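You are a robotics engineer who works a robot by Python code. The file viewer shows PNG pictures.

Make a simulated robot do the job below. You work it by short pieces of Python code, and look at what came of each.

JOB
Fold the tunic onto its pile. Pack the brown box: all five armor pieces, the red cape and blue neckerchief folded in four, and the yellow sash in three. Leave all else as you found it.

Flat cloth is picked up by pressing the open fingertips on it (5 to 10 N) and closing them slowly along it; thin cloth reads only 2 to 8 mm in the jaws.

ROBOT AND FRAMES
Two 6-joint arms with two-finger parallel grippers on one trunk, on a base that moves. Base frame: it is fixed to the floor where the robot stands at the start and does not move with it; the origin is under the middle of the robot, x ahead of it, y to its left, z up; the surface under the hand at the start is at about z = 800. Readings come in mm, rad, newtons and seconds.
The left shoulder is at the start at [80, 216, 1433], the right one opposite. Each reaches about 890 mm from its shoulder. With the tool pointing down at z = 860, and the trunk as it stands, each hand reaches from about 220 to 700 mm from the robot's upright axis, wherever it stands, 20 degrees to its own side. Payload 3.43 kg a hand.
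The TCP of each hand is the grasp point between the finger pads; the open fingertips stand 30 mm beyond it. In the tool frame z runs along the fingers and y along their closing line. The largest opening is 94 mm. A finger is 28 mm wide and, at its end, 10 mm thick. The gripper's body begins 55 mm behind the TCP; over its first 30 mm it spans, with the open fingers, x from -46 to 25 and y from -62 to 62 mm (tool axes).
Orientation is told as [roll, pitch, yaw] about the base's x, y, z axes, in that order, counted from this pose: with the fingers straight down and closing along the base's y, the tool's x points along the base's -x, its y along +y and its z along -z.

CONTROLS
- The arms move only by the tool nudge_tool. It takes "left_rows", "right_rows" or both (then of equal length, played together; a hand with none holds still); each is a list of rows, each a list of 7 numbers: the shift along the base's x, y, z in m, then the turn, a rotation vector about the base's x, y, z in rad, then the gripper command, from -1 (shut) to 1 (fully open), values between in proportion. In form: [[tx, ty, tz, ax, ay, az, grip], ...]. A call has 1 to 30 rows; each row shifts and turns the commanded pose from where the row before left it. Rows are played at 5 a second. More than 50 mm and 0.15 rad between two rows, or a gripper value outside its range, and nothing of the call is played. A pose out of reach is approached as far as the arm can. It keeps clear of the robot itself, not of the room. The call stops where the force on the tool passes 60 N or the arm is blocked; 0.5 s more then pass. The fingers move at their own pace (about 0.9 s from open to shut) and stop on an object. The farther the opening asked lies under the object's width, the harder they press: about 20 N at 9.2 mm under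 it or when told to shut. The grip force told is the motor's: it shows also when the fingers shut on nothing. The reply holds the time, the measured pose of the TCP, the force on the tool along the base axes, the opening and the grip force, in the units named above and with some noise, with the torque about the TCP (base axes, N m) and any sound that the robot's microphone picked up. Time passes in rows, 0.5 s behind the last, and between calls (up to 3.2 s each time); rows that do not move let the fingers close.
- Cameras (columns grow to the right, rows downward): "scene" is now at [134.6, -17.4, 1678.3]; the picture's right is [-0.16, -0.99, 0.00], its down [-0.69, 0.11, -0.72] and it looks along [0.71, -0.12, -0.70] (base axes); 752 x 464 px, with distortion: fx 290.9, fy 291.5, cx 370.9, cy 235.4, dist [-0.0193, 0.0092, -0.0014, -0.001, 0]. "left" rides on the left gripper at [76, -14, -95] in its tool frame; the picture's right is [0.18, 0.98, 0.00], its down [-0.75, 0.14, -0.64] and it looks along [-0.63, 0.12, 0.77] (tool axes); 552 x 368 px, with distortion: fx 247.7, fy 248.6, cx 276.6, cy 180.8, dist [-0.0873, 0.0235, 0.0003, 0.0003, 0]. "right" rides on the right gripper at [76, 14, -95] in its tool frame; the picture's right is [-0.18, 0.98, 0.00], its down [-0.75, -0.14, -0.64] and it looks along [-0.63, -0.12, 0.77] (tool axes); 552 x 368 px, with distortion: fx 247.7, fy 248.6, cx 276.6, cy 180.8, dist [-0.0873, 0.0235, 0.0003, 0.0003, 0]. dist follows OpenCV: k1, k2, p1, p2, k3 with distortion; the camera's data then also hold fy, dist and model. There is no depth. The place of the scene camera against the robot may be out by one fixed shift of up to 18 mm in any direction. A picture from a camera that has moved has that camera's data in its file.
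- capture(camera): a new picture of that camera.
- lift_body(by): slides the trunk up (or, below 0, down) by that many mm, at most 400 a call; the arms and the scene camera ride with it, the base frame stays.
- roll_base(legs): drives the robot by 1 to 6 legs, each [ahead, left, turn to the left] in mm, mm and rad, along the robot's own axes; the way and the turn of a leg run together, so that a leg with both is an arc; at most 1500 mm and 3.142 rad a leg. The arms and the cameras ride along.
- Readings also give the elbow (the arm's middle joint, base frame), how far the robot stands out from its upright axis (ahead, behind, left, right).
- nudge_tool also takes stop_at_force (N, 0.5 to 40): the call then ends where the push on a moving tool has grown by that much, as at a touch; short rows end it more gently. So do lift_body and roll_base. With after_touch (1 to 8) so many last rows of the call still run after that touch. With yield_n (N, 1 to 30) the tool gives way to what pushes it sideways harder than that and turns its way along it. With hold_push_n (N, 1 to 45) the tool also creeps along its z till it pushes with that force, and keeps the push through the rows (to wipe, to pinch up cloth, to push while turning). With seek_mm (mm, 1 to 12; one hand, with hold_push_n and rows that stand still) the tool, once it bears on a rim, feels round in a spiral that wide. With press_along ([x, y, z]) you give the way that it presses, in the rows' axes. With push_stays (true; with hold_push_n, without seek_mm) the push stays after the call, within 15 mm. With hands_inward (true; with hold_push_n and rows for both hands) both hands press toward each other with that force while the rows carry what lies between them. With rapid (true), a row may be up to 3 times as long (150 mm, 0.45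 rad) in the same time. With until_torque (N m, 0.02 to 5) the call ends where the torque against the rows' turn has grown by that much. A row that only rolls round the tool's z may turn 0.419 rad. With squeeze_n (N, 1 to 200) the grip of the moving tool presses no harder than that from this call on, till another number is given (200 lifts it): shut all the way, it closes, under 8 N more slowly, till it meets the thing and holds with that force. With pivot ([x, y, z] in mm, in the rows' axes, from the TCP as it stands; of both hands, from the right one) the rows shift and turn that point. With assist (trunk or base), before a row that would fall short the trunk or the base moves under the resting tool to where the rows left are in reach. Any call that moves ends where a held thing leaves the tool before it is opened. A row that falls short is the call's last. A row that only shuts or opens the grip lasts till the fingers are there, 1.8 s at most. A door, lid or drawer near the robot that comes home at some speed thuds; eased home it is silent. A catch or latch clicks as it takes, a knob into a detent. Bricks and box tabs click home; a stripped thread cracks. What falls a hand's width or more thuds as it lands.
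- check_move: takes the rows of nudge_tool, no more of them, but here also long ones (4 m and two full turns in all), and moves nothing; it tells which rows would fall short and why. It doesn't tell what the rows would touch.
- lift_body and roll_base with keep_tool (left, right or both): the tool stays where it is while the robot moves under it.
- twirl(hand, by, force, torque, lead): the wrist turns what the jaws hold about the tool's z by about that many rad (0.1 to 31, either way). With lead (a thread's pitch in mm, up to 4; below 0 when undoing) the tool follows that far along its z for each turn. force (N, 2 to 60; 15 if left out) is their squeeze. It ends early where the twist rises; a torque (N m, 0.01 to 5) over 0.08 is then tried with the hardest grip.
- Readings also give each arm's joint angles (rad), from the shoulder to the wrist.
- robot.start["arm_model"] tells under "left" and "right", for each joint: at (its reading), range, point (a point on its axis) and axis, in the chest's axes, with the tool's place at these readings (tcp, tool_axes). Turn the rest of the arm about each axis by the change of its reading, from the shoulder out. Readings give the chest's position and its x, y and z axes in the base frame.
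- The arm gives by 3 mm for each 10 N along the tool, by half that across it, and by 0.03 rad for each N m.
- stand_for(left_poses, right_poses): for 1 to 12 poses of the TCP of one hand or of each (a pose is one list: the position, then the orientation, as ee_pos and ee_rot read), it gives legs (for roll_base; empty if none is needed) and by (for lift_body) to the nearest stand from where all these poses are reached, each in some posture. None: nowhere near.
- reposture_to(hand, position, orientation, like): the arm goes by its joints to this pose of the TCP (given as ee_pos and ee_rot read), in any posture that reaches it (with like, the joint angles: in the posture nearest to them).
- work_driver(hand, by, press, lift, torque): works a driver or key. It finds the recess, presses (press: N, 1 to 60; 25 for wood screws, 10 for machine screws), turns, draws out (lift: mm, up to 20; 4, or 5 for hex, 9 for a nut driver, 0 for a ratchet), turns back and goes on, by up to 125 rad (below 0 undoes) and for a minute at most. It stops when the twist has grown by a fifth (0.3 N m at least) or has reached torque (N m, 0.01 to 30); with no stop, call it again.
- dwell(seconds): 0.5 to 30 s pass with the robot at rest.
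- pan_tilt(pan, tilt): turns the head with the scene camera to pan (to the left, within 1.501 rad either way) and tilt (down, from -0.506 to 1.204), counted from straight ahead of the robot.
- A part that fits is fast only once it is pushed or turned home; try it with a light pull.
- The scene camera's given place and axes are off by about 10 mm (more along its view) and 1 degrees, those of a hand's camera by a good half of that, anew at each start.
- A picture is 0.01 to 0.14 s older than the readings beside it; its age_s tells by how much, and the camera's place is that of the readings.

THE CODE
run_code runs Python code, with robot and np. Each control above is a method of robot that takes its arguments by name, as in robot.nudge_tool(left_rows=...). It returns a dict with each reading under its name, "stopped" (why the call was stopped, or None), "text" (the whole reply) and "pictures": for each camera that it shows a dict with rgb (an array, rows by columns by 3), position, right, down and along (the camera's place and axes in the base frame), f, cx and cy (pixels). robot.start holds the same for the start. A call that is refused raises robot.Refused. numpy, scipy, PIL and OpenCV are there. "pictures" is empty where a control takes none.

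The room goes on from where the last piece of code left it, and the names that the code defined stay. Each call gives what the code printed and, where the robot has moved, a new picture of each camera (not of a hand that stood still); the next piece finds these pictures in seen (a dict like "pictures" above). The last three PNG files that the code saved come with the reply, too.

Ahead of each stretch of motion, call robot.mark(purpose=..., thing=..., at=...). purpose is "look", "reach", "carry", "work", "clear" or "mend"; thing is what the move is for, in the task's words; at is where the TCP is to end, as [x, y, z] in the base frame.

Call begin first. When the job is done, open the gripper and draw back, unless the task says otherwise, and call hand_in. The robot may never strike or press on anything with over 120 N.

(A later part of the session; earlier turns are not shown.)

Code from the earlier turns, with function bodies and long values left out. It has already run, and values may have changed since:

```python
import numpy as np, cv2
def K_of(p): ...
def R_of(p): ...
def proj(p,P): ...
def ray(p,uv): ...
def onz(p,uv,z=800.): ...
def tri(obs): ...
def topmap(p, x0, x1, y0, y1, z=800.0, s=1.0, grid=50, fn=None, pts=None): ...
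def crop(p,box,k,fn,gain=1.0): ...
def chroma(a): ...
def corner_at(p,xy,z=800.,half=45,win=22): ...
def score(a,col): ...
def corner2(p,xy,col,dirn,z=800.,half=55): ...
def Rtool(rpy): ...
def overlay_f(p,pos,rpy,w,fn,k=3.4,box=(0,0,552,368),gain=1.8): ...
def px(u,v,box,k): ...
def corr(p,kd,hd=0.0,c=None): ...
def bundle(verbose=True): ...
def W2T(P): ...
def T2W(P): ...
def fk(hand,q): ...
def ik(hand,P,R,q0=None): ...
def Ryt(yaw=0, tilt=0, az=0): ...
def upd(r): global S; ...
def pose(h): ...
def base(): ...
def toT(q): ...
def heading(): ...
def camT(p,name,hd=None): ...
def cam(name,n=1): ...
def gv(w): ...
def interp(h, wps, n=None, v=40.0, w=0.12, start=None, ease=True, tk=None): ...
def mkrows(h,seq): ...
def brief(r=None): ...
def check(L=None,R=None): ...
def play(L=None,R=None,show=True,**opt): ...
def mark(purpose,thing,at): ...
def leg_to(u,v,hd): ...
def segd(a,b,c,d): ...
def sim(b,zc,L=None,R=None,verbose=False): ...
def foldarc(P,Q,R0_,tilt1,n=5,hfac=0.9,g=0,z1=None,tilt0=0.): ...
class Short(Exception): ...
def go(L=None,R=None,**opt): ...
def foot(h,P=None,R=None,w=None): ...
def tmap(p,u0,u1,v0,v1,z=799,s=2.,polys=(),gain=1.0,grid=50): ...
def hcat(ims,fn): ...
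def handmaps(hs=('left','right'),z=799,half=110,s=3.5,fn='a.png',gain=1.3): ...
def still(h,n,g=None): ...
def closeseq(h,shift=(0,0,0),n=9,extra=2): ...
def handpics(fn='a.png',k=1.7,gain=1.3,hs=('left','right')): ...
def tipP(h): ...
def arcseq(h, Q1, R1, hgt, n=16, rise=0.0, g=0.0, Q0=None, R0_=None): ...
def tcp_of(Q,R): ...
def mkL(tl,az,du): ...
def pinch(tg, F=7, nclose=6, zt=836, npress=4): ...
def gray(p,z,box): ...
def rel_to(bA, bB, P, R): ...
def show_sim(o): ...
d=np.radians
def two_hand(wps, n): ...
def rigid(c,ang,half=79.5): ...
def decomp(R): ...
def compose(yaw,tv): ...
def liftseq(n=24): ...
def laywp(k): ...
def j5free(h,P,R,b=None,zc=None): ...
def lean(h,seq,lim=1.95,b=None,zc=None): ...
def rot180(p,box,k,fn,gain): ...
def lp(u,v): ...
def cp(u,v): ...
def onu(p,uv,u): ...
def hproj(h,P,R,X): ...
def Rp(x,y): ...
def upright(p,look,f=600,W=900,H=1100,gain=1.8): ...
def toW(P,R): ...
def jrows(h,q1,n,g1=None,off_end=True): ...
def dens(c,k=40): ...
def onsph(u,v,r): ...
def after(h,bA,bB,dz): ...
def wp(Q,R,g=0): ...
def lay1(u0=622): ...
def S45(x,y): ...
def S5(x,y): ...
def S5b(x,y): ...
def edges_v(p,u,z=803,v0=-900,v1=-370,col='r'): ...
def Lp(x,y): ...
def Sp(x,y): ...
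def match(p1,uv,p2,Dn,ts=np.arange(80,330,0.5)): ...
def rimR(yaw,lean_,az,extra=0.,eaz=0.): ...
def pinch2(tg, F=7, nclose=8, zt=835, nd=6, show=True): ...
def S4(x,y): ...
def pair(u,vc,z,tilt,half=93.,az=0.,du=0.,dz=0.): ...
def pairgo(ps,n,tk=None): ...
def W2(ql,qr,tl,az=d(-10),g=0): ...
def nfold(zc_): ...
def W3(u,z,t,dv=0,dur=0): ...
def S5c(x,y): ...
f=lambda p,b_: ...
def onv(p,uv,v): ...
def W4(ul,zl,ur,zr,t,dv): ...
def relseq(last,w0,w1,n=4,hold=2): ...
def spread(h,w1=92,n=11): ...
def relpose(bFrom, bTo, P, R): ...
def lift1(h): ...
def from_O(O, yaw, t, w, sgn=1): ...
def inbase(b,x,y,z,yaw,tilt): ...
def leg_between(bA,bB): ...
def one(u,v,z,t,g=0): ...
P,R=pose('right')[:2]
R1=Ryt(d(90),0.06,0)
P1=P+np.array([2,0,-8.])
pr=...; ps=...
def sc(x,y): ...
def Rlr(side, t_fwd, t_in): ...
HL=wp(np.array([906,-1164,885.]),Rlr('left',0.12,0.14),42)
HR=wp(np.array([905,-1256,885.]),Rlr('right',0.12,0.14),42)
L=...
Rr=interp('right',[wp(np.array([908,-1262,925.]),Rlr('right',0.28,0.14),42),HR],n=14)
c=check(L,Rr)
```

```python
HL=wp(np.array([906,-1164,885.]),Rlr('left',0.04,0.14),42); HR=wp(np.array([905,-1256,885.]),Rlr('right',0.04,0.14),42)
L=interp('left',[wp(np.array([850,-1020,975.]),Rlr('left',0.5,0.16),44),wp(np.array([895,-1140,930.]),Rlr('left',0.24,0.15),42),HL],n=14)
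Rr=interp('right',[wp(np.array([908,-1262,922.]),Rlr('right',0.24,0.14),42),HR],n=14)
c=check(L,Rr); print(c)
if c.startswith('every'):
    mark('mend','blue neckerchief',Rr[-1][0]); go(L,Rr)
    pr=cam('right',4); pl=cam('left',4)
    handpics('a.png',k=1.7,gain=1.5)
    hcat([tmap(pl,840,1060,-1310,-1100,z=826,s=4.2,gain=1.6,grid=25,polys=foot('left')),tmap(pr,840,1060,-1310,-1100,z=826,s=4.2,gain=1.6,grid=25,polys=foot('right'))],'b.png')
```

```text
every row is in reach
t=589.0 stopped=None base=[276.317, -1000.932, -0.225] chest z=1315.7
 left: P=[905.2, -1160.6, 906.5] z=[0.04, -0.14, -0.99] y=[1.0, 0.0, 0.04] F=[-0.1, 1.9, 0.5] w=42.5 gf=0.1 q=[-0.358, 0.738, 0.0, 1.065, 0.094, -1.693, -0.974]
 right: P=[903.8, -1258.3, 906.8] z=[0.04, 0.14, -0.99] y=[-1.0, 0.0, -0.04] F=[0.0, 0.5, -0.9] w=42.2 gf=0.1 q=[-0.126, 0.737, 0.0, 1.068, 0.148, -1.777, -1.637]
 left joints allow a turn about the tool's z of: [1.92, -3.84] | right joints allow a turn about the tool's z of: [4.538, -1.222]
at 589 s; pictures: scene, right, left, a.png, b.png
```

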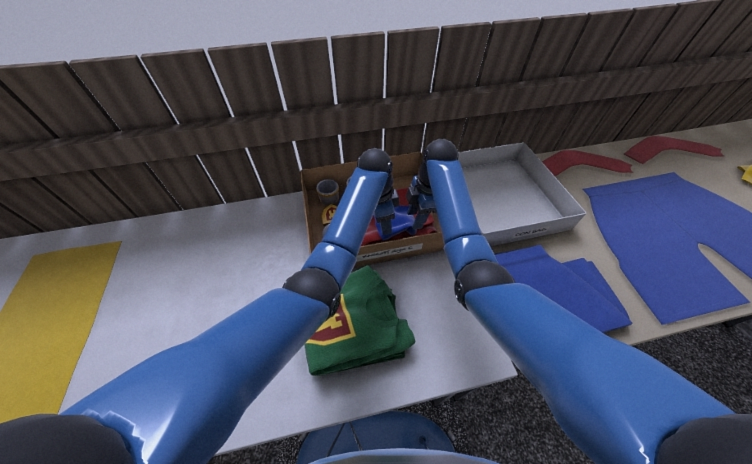

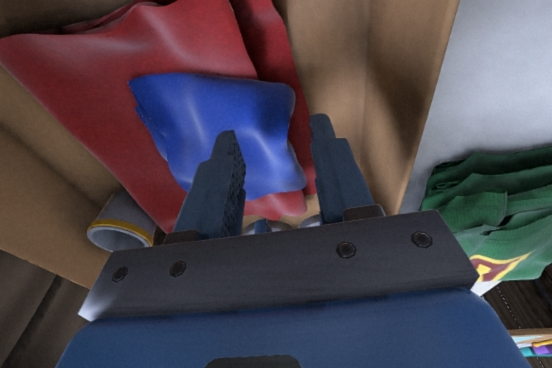

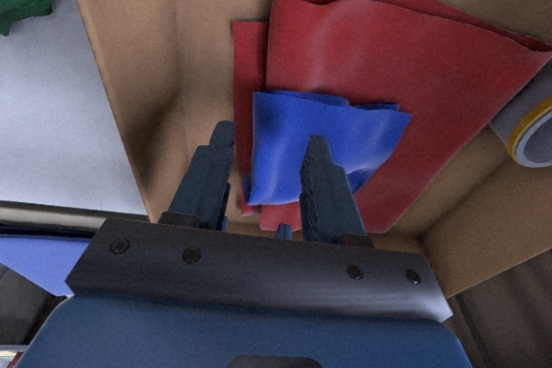

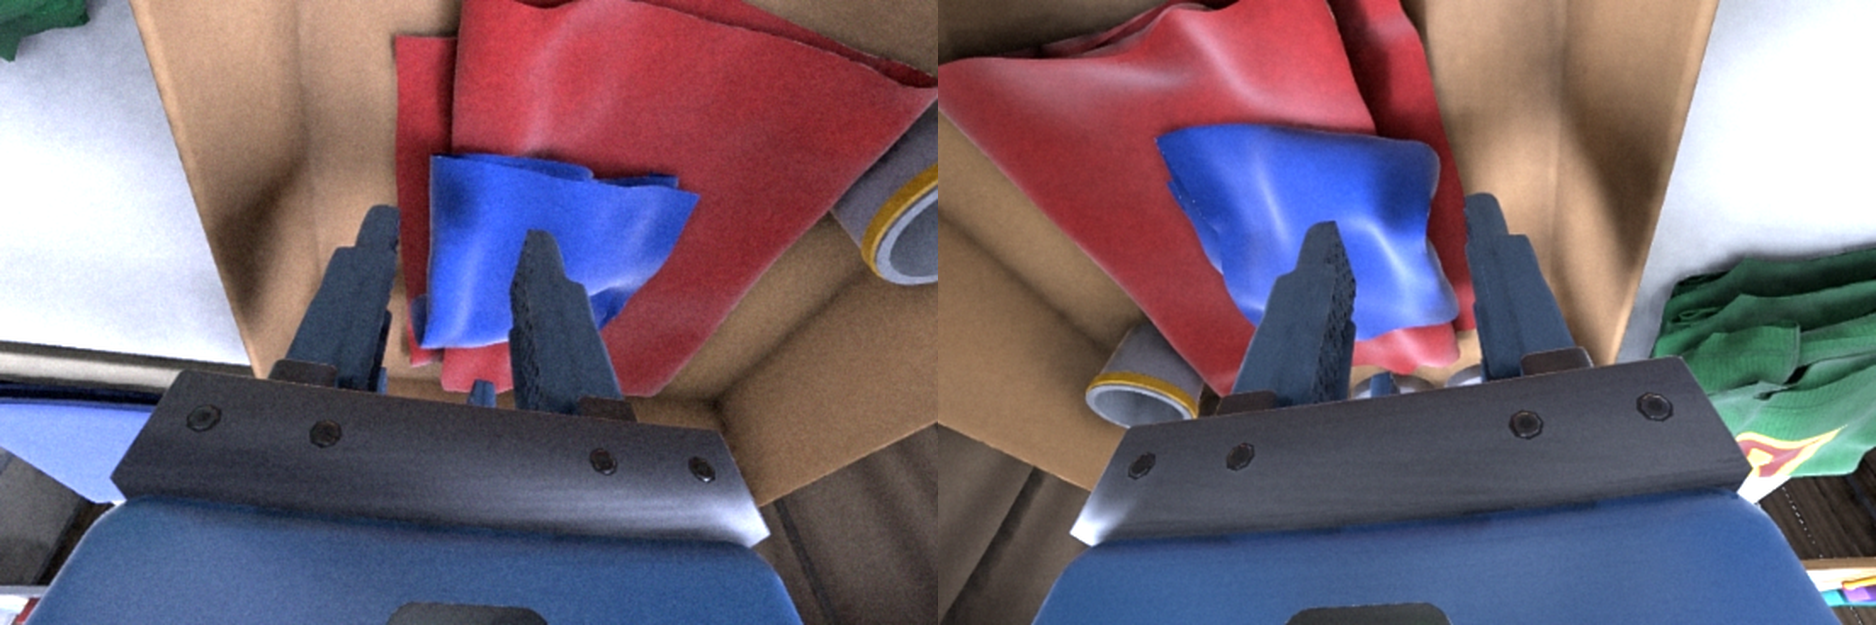

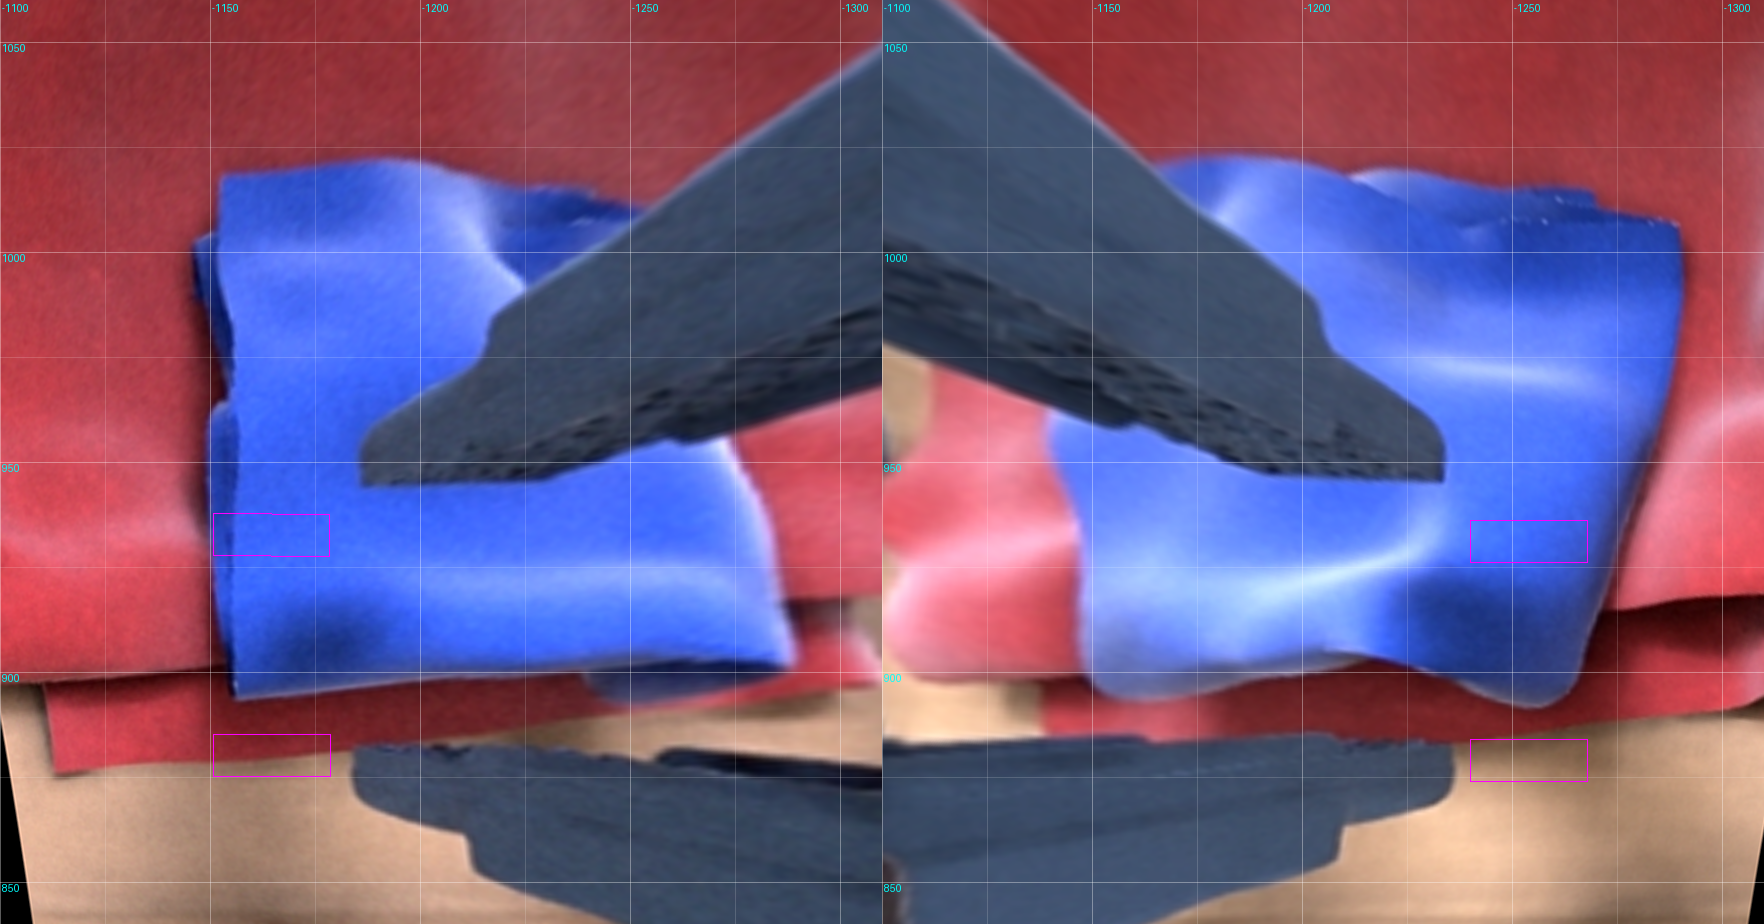

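```python
def tipPose(side,u,v,z,w,tf=0.0,ti=0.14):
    R=Rlr(side,tf,ti); return (np.array([u,v,z],float)-31*R[:,2],R,w)
L=interp('left',[tipPose('left',921,-1170,852,24),tipPose('left',921,-1171,825,24)],n=6)
Rr=interp('right',[tipPose('right',923,-1280,872,24),tipPose('right',925,-1281,848,24)],n=6)
L2=interp('left',[tipPose('left',921,-1137,824,24)],n=9,start=L[-1])
R2=interp('right',[tipPose('right',925,-1258,845,24),tipPose('right',925,-1234,838,24)],n=9,start=Rr[-1])
c=check(L+L2,Rr+R2); print(c)
if c.startswith('every'):
    mark('mend','blue neckerchief',R2[-1][0]); go(L+L2,Rr+R2,stop_at_force=8)
    pr=cam('right',4); pl=cam('left',4)
    handpics('a.png',k=1.7,gain=1.5)
    hcat([tmap(pl,840,1060,-1310,-1090,z=828,s=4,gain=1.6,grid=25,polys=foot('left')),tmap(pr,840,1060,-1310,-1090,z=828,s=4,gain=1.6,grid=25,polys=foot('right'))],'b.png')
```

```text
every row is in reach
t=594.1 stopped=None base=[276.317, -1000.932, -0.225] chest z=1315.7
 left: P=[920.4, -1133.4, 855.2] z=[-0.0, -0.14, -0.99] y=[1.0, -0.01, -0.0] F=[-0.2, -2.3, -0.9] w=24.5 gf=0.0 q=[-0.298, 0.756, 0.0, 0.873, 0.122, -1.559, -1.056]
 right: P=[925.5, -1237.9, 869.0] z=[-0.0, 0.13, -0.99] y=[-1.0, 0.0, 0.0] F=[0.1, -1.7, -0.3] w=23.8 gf=0.0 q=[-0.164, 0.864, 0.0, 0.71, 0.134, -1.585, -1.625]
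 left joints allow a turn about the tool's z of: [1.92, -4.014] | right joints allow a turn about the tool's z of: [4.538, -1.222]
at 594 s; pictures: scene, right, left, a.png, b.png
```

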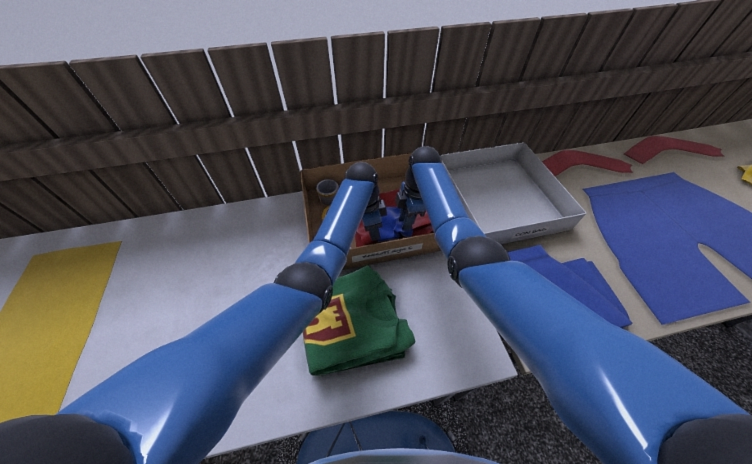

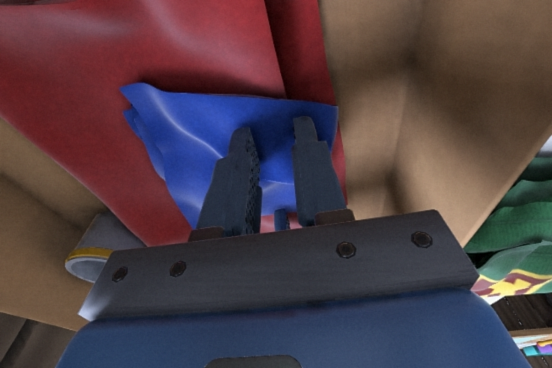

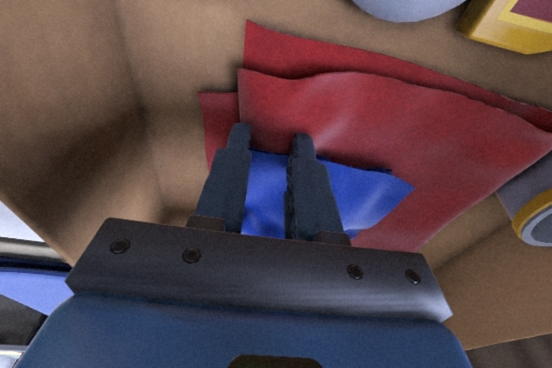

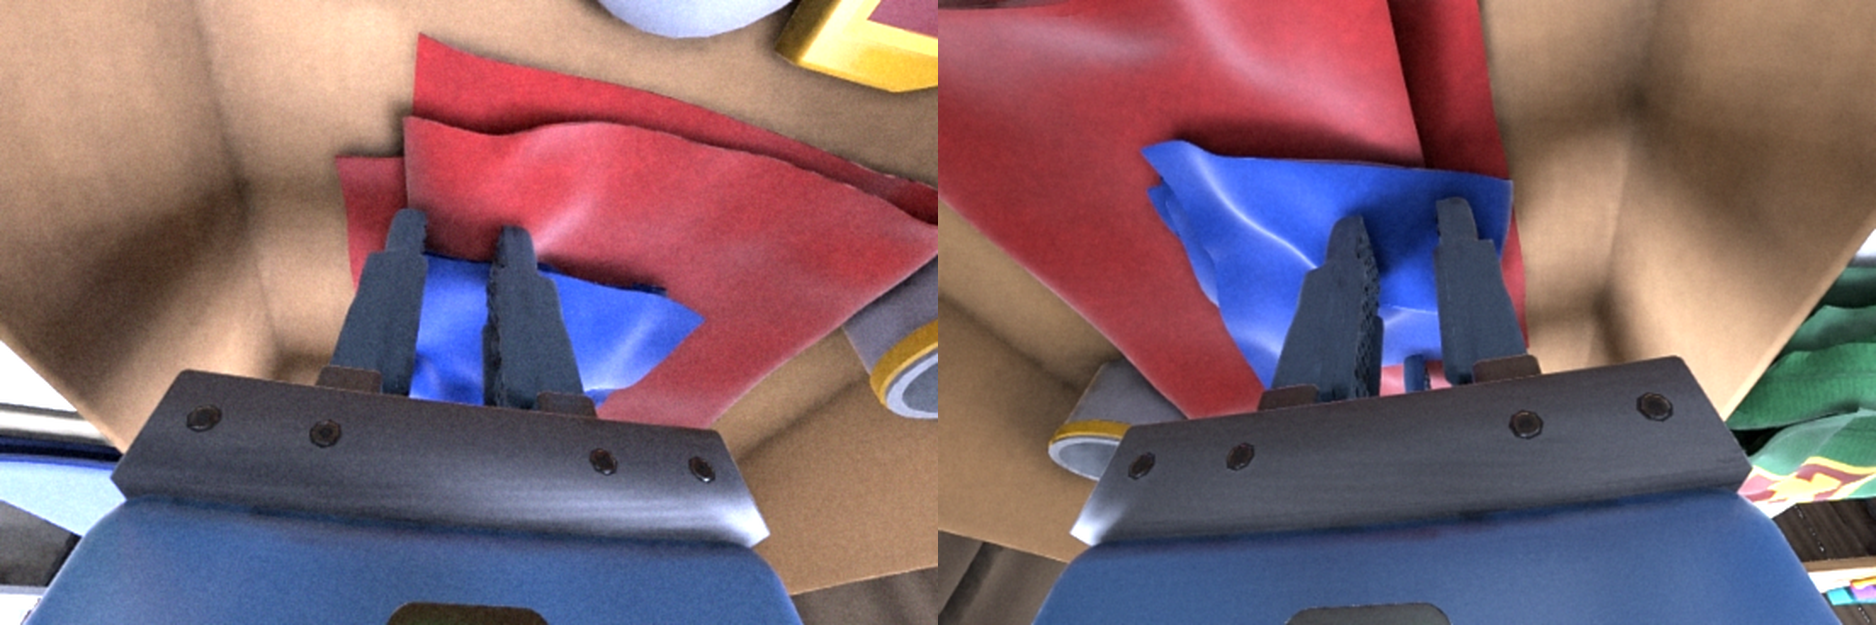

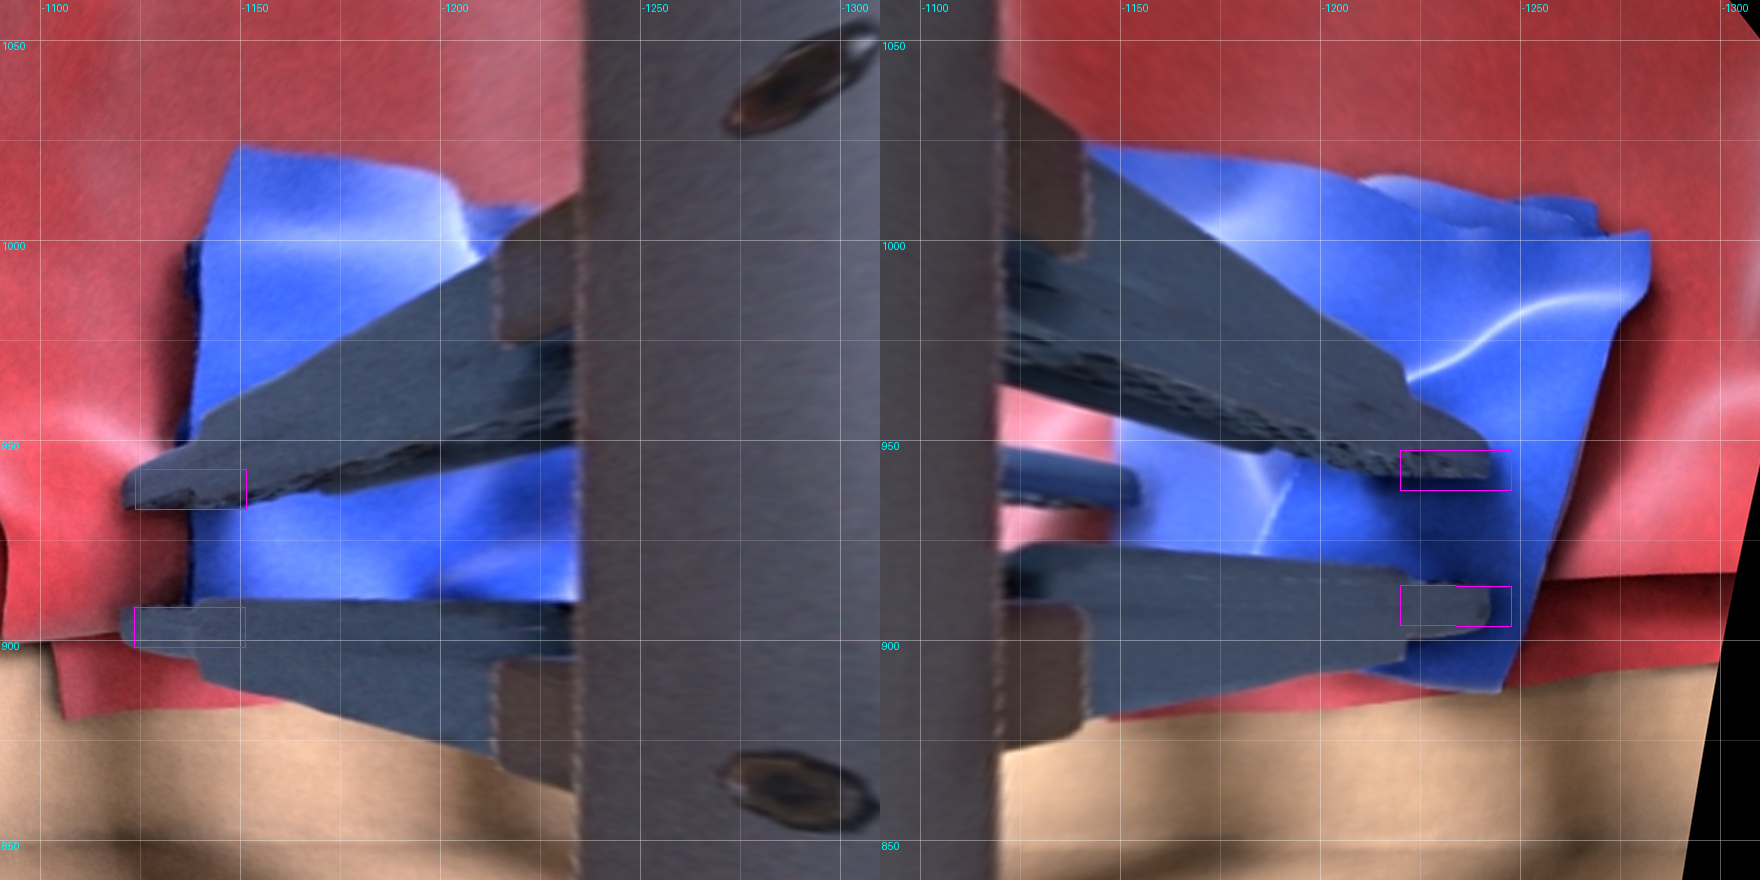

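```python
L=interp('left',[tipPose('left',921,-1139,818,24)],n=3); Rr=interp('right',[tipPose('right',922,-1230,824,24)],n=3)
R2=interp('right',[tipPose('right',921,-1272,824,24)],n=9,start=Rr[-1])
L=L+[L[-1]]*9; Rr=Rr+R2
c=check(L,Rr); print(c)
if c.startswith('every'):
    mark('mend','blue neckerchief',R2[-1][0]); go(L,Rr,stop_at_force=8)
    pr=cam('right',4); pl=cam('left',4)
    hcat([tmap(pl,840,1060,-1310,-1090,z=826,s=4,gain=1.6,grid=25,polys=foot('left')),tmap(pr,840,1060,-1310,-1090,z=826,s=4,gain=1.6,grid=25,polys=foot('right'))],'b.png')
```

```text
every row is in reach
t=596.9 stopped=None base=[276.317, -1000.932, -0.225] chest z=1315.7
 left: P=[921.8, -1134.5, 848.3] z=[-0.0, -0.14, -0.99] y=[1.0, 0.0, -0.0] F=[-0.3, 1.4, 0.3] w=24.5 gf=0.0 q=[-0.298, 0.766, 0.0, 0.833, 0.122, -1.529, -1.049]
 right: P=[920.2, -1276.6, 855.0] z=[-0.0, 0.14, -0.99] y=[-1.0, 0.0, 0.0] F=[-0.1, 1.1, 1.1] w=23.8 gf=0.1 q=[-0.098, 0.864, 0.0, 0.665, 0.141, -1.548, -1.698]
 left joints allow a turn about the tool's z of: [1.92, -4.014] | right joints allow a turn about the tool's z of: [4.712, -1.222]
at 597 s; pictures: scene, right, left, b.png
```

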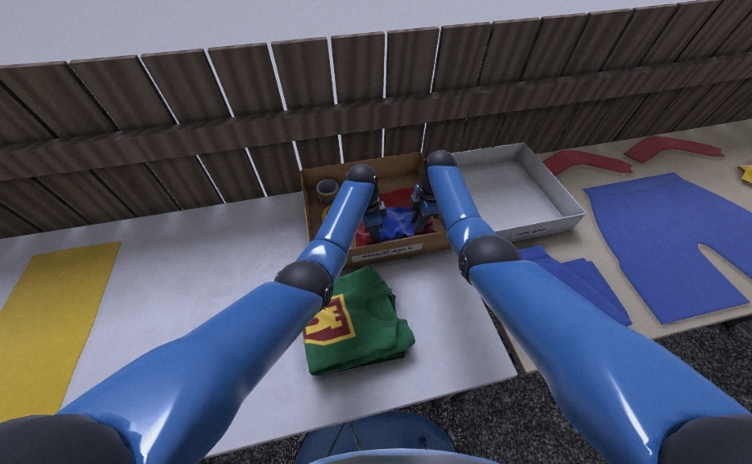

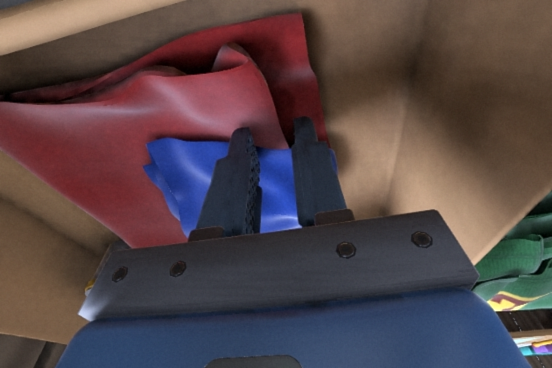

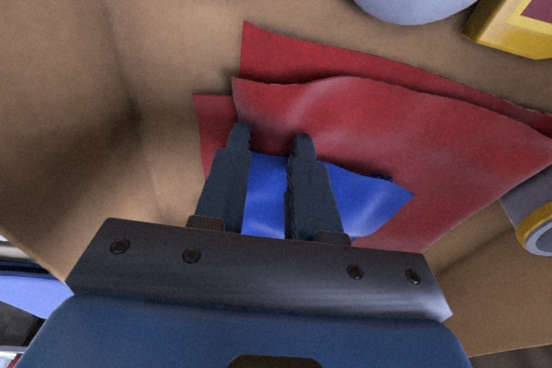

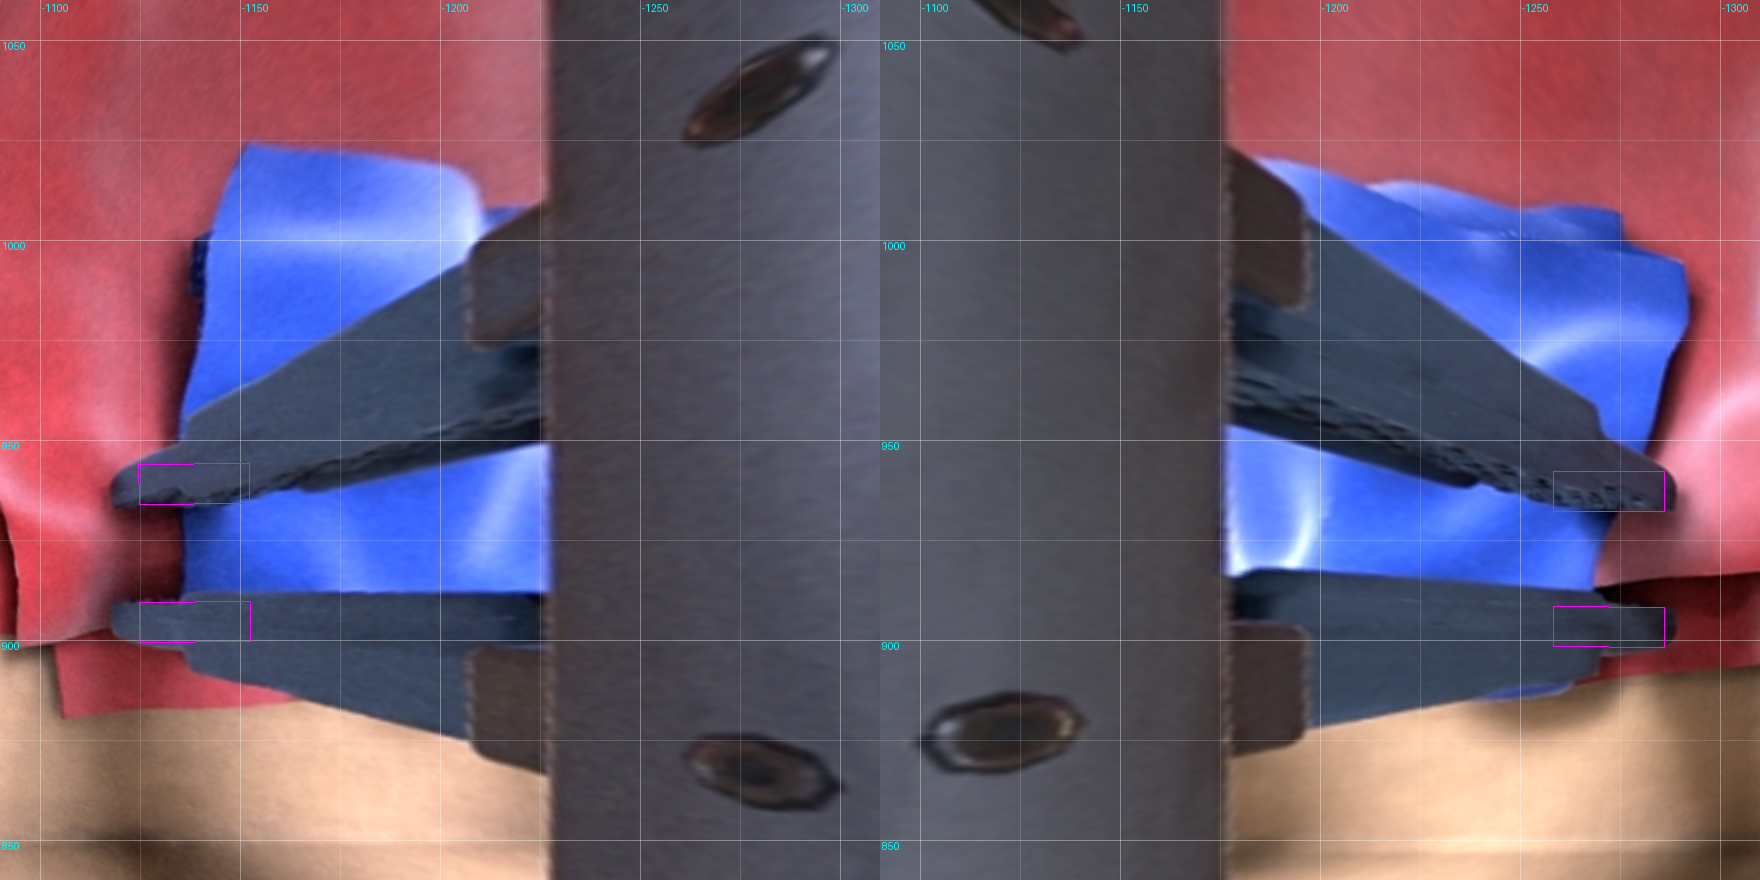

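```python
L=interp('left',[tipPose('left',921,-1137,850,26),tipPose('left',925,-1115,925,44,tf=0.35,ti=0.08)],n=8)
Rr=interp('right',[tipPose('right',921,-1273,856,26),tipPose('right',925,-1290,925,44,tf=0.35,ti=0.08)],n=8)
c=check(L,Rr); print(c)
if c.startswith('every'):
    mark('clear','blue neckerchief',Rr[-1][0]); go(L,Rr)
    pr=cam('right',4); pl=cam('left',4); ps=cam('scene',5)
    hcat([tmap(pl,840,1120,-1350,-1060,z=830,s=3.1,gain=1.6,grid=25),tmap(pr,840,1120,-1350,-1060,z=830,s=3.1,gain=1.6,grid=25)],'b.png')
    crop(ps,(350,185,440,250),11,'c.png',2.0)
```

```text
every row is in reach
t=599.7 stopped=None base=[276.317, -1000.932, -0.225] chest z=1315.7
 left: P=[913.9, -1112.0, 954.1] z=[0.34, -0.08, -0.94] y=[0.94, 0.01, 0.34] F=[0.4, 0.2, -1.7] w=46.6 gf=0.0 q=[-0.356, 0.565, 0.0, 1.494, -0.12, -1.716, -1.035]
 right: P=[914.8, -1292.3, 954.2] z=[0.35, 0.08, -0.93] y=[-0.94, 0.01, -0.35] F=[-0.7, 2.2, 1.0] w=44.2 gf=0.1 q=[-0.077, 0.609, 0.0, 1.417, 0.127, -1.681, -1.682]
 left joints allow a turn about the tool's z of: [1.92, -4.014] | right joints allow a turn about the tool's z of: [4.538, -1.222]
at 600 s; pictures: scene, right, left, b.png, c.png
```

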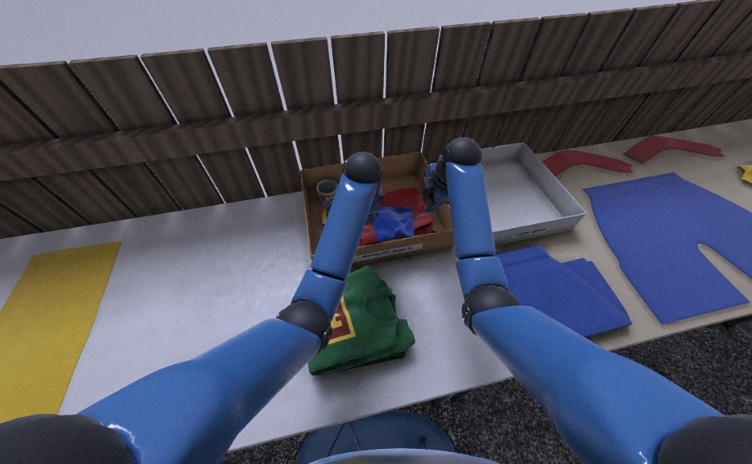

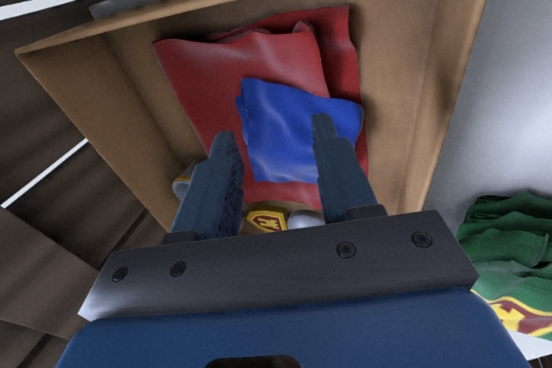

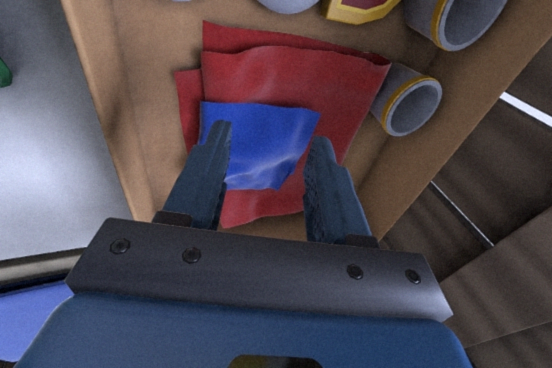

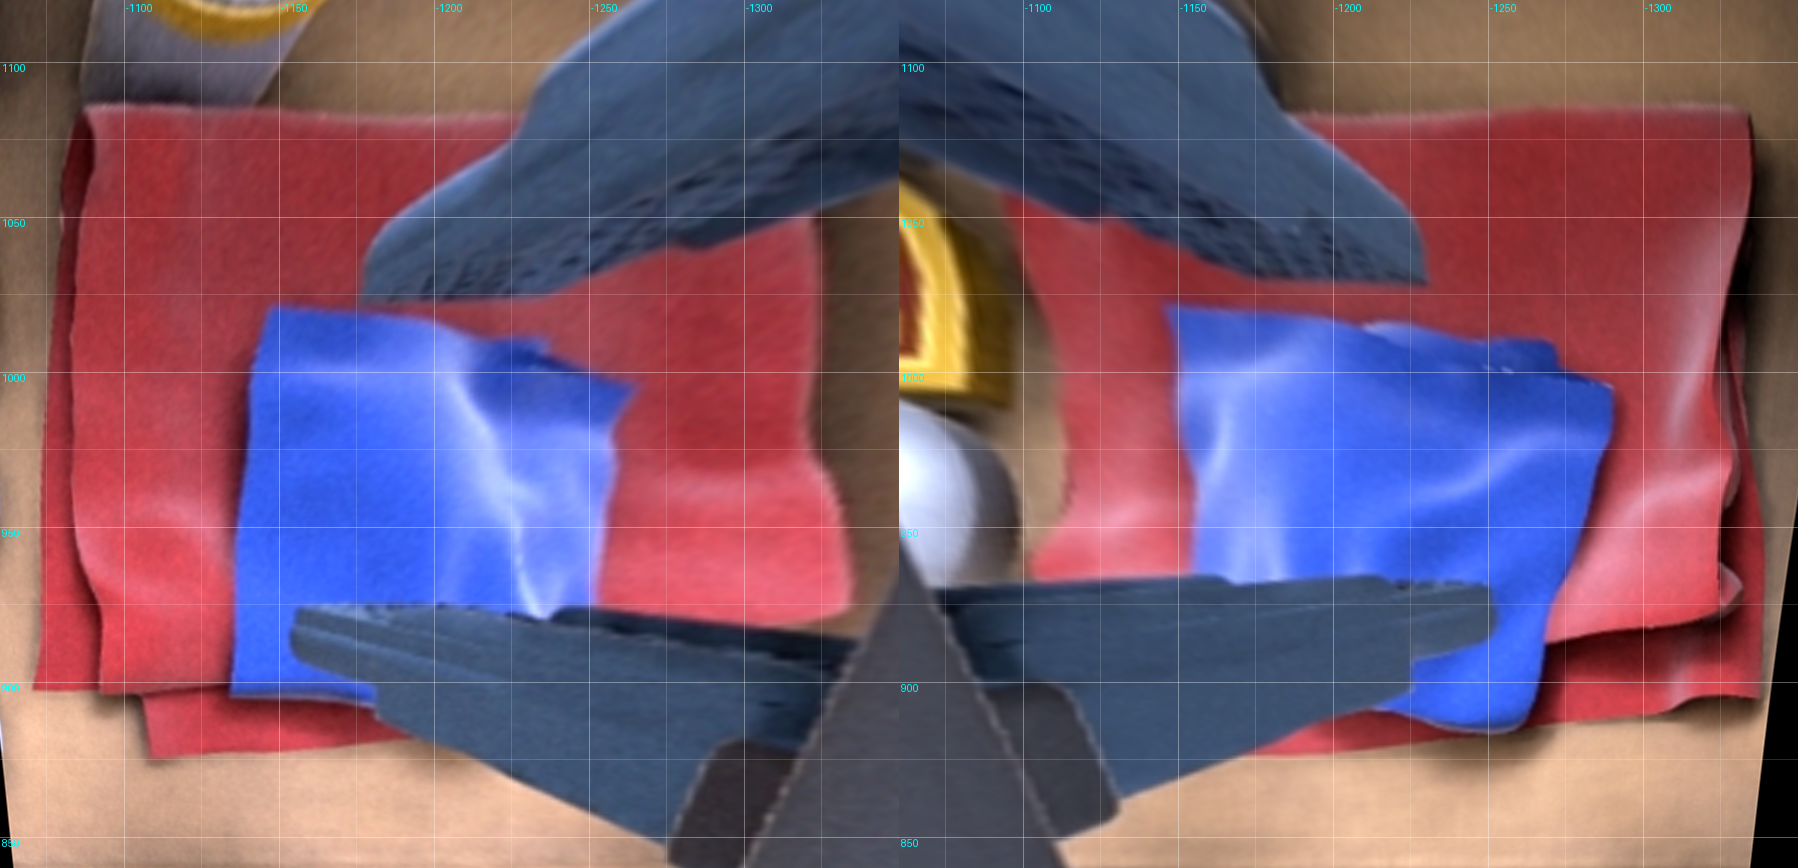

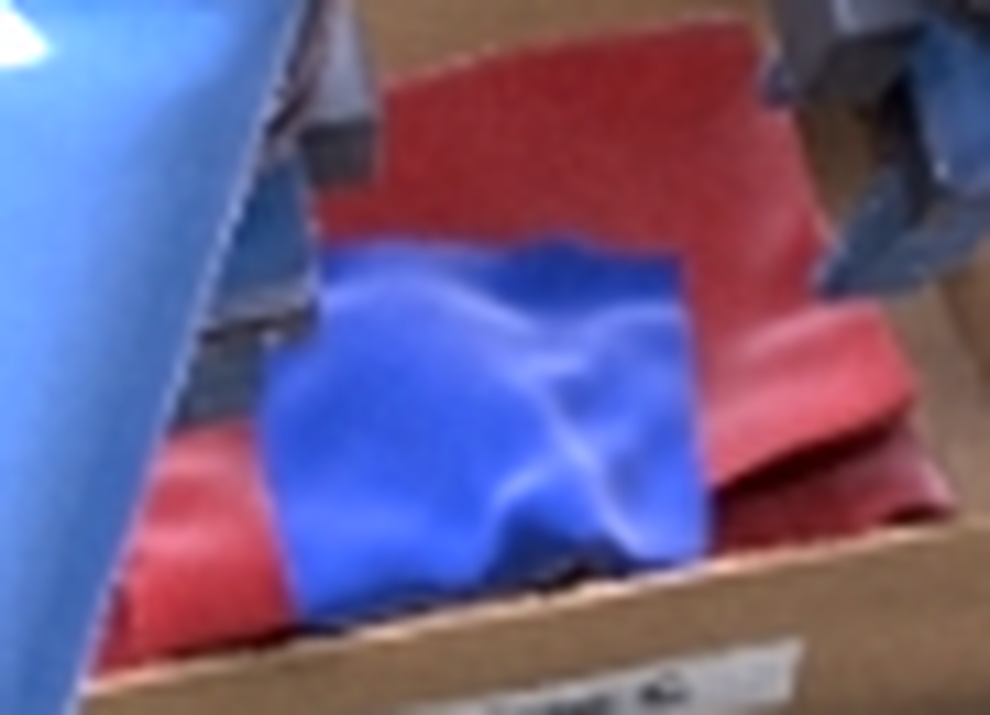

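```python
L=interp('left',[tipPose('left',998,-1158,872,6,0.5,0.13),tipPose('left',1004,-1162,825,0,0.55,0.14)],n=8)
Rr=interp('right',[tipPose('right',980,-1268,872,6,0.5,0.13),tipPose('right',986,-1264,821,0,0.55,0.14)],n=8)
L+=interp('left',[tipPose('left',1026,-1158,824,0,0.55,0.14)],n=7,start=L[-1])
Rr+=interp('right',[tipPose('right',1024,-1270,820,0,0.55,0.14)],n=7,start=Rr[-1])
L+=interp('left',[tipPose('left',1024,-1154,850,4,0.55,0.13),tipPose('left',960,-1105,950,44,0.5,0.05)],n=8,start=L[-1])
Rr+=interp('right',[tipPose('right',1022,-1273,848,4,0.55,0.13),tipPose('right',960,-1300,950,44,0.5,0.05)],n=8,start=Rr[-1])
c=check(L,Rr); print(c)
if c.startswith('every'):
    mark('mend','blue neckerchief',Rr[14][0]); go(L[:15],Rr[:15],show=False,stop_at_force=8) if False else None
    go(L,Rr)
    pr=cam('right',4); pl=cam('left',4); ps=cam('scene',5)
    hcat([tmap(pl,840,1120,-1350,-1060,z=828,s=3.1,gain=1.6,grid=25),tmap(pr,840,1120,-1350,-1060,z=828,s=3.1,gain=1.6,grid=25)],'b.png')
    crop(ps,(350,185,440,250),11,'c.png',2.0)
```

```text
every row is in reach
t=604.8 stopped=None base=[276.317, -1000.932, -0.225] chest z=1315.7
 left: P=[945.2, -1103.9, 976.7] z=[0.48, -0.05, -0.87] y=[0.87, 0.02, 0.48] F=[1.4, 0.5, -0.5] w=43.9 gf=0.0 q=[-0.349, 0.579, 0.0, 1.503, -0.22, -1.618, -1.056]
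 right: P=[944.8, -1302.0, 976.3] z=[0.48, 0.06, -0.88] y=[-0.88, 0.02, -0.48] F=[-0.5, 2.4, 1.0] w=43.9 gf=0.1 q=[-0.068, 0.632, 0.0, 1.41, 0.129, -1.557, -1.693]
 left joints allow a turn about the tool's z of: [1.92, -4.014] | right joints allow a turn about the tool's z of: [4.712, -1.222]
at 605 s; pictures: scene, right, left, b.png, c.png
```

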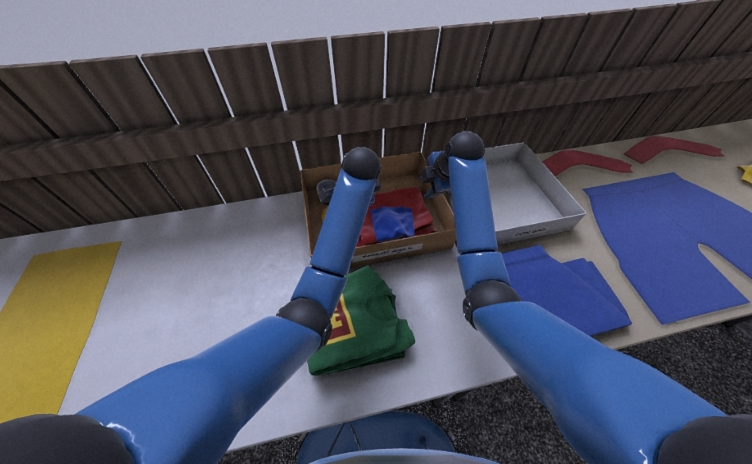

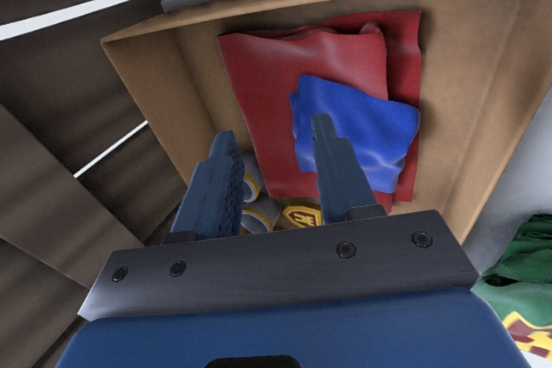

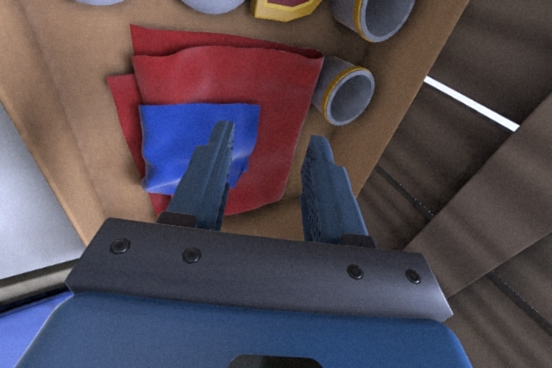

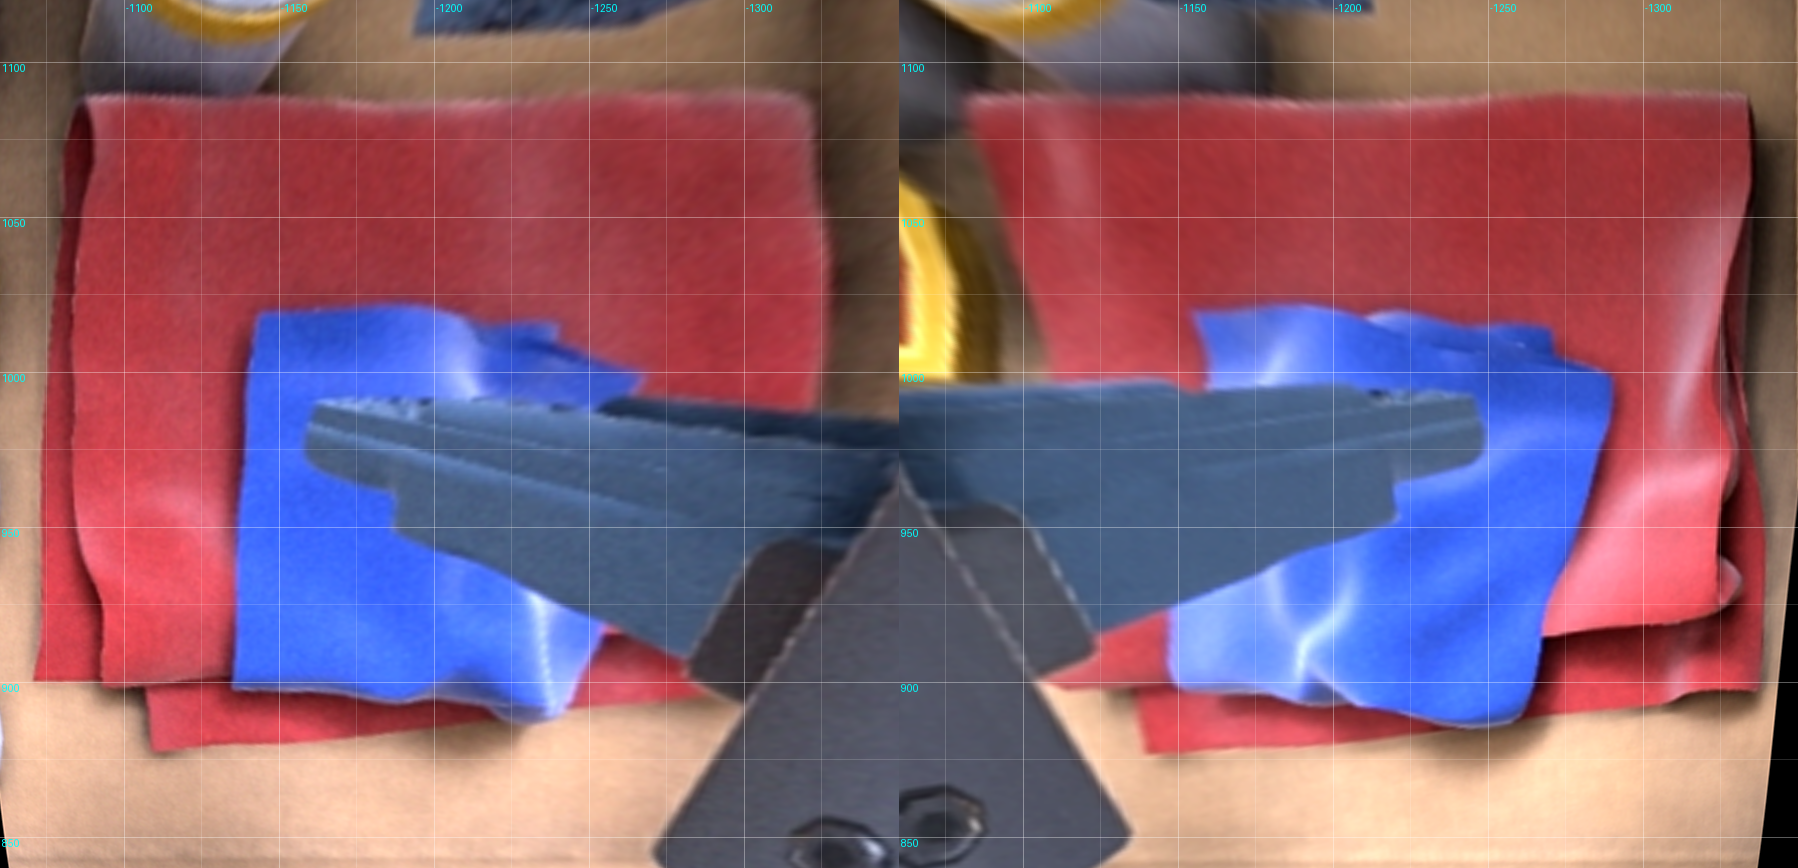

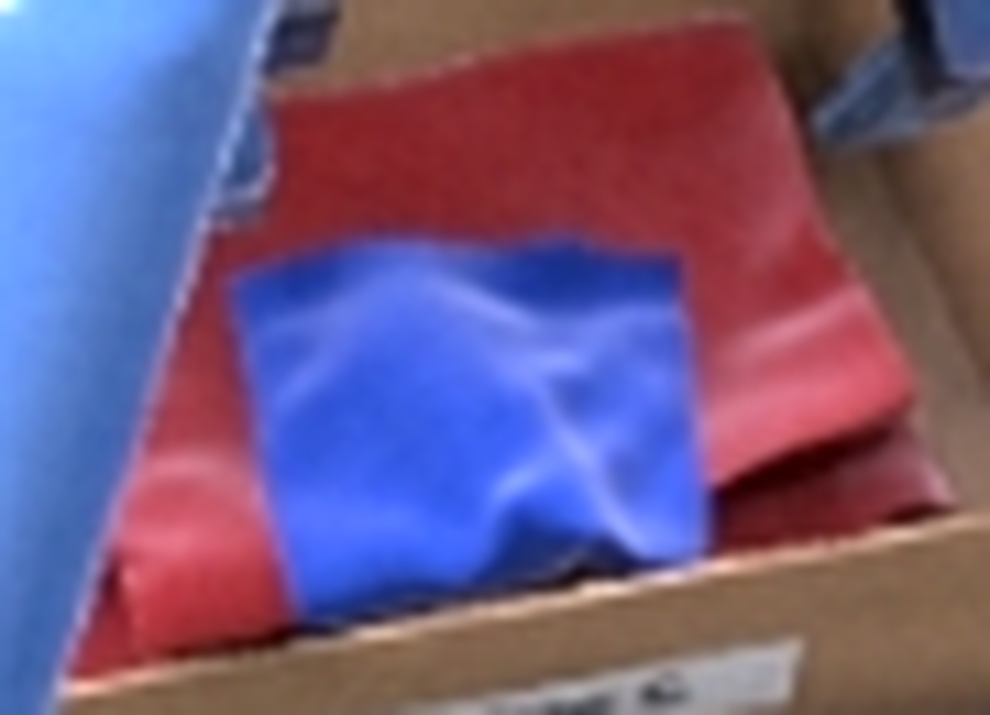

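```python
Rr=interp('right',[tipPose('right',990,-1225,880,6,0.5,0.03),tipPose('right',992,-1201,845,4,0.48,0.0),tipPose('right',992,-1200,813,4,0.48,0.0)],n=10)
Rr+=[Rr[-1]]
Rr+=interp('right',[tipPose('right',985,-1201,852,4,0.42,0),tipPose('right',930,-1207,868,4,0.12,0),tipPose('right',916,-1209,846,4,0.03,0),tipPose('right',915,-1209,811,4,0.02,0)],n=11,start=Rr[-1])
Rr+=[Rr[-1]]
Rr+=interp('right',[tipPose('right',915,-1210,860,10,0.05,0),tipPose('right',915,-1235,945,44,0.42,0)],n=7,start=Rr[-1])
b0=base(); hl=inbase(b0,500,105,985,d(-90),0.45)
L=interp('left',[(np.array([900,-1050,990.]),Ryt(d(-95),0.5,d(-5)),44),(hl[0],hl[1],48)],n=10); L+=[L[-1]]*(len(Rr)-len(L))
c=check(L,Rr); print(c,len(Rr),hl[0])
if c.startswith('every'):
    mark('work','blue neckerchief',Rr[21][0])
    go(L,Rr)
    pr=cam('right',4); pl=cam('left',4); ps=cam('scene',5)
    hcat([tmap(ps,840,1120,-1350,-1060,z=825,s=3.1,gain=1.8,grid=25),tmap(pr,840,1120,-1350,-1060,z=825,s=3.1,gain=1.6,grid=25)],'b.png')
    crop(ps,(350,185,440,250),11,'c.png',2.0)
```

```text
every row is in reach 30 [  787.14033946 -1010.13185564   985.        ]
t=611.3 stopped=None base=[276.317, -1000.932, -0.225] chest z=1315.8
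 left: P=[787.5, -1010.1, 984.8] z=[0.42, -0.09, -0.9] y=[0.88, -0.2, 0.43] F=[0.3, 1.3, -0.7] w=47.6 gf=0.1 q=[-0.33, 0.182, 0.0, 2.197, -0.155, -1.951, -1.333]
 right: P=[902.3, -1234.9, 974.6] z=[0.41, -0.0, -0.91] y=[-0.91, -0.0, -0.41] F=[-1.3, 1.2, 1.5] w=43.9 gf=0.0 q=[-0.213, 0.543, 0.0, 1.587, 0.003, -1.703, -1.58]
 left joints allow a turn about the tool's z of: [1.571, -4.189] | right joints allow a turn about the tool's z of: [4.538, -1.396]
at 611 s; pictures: scene, right, left, b.png, c.png
```

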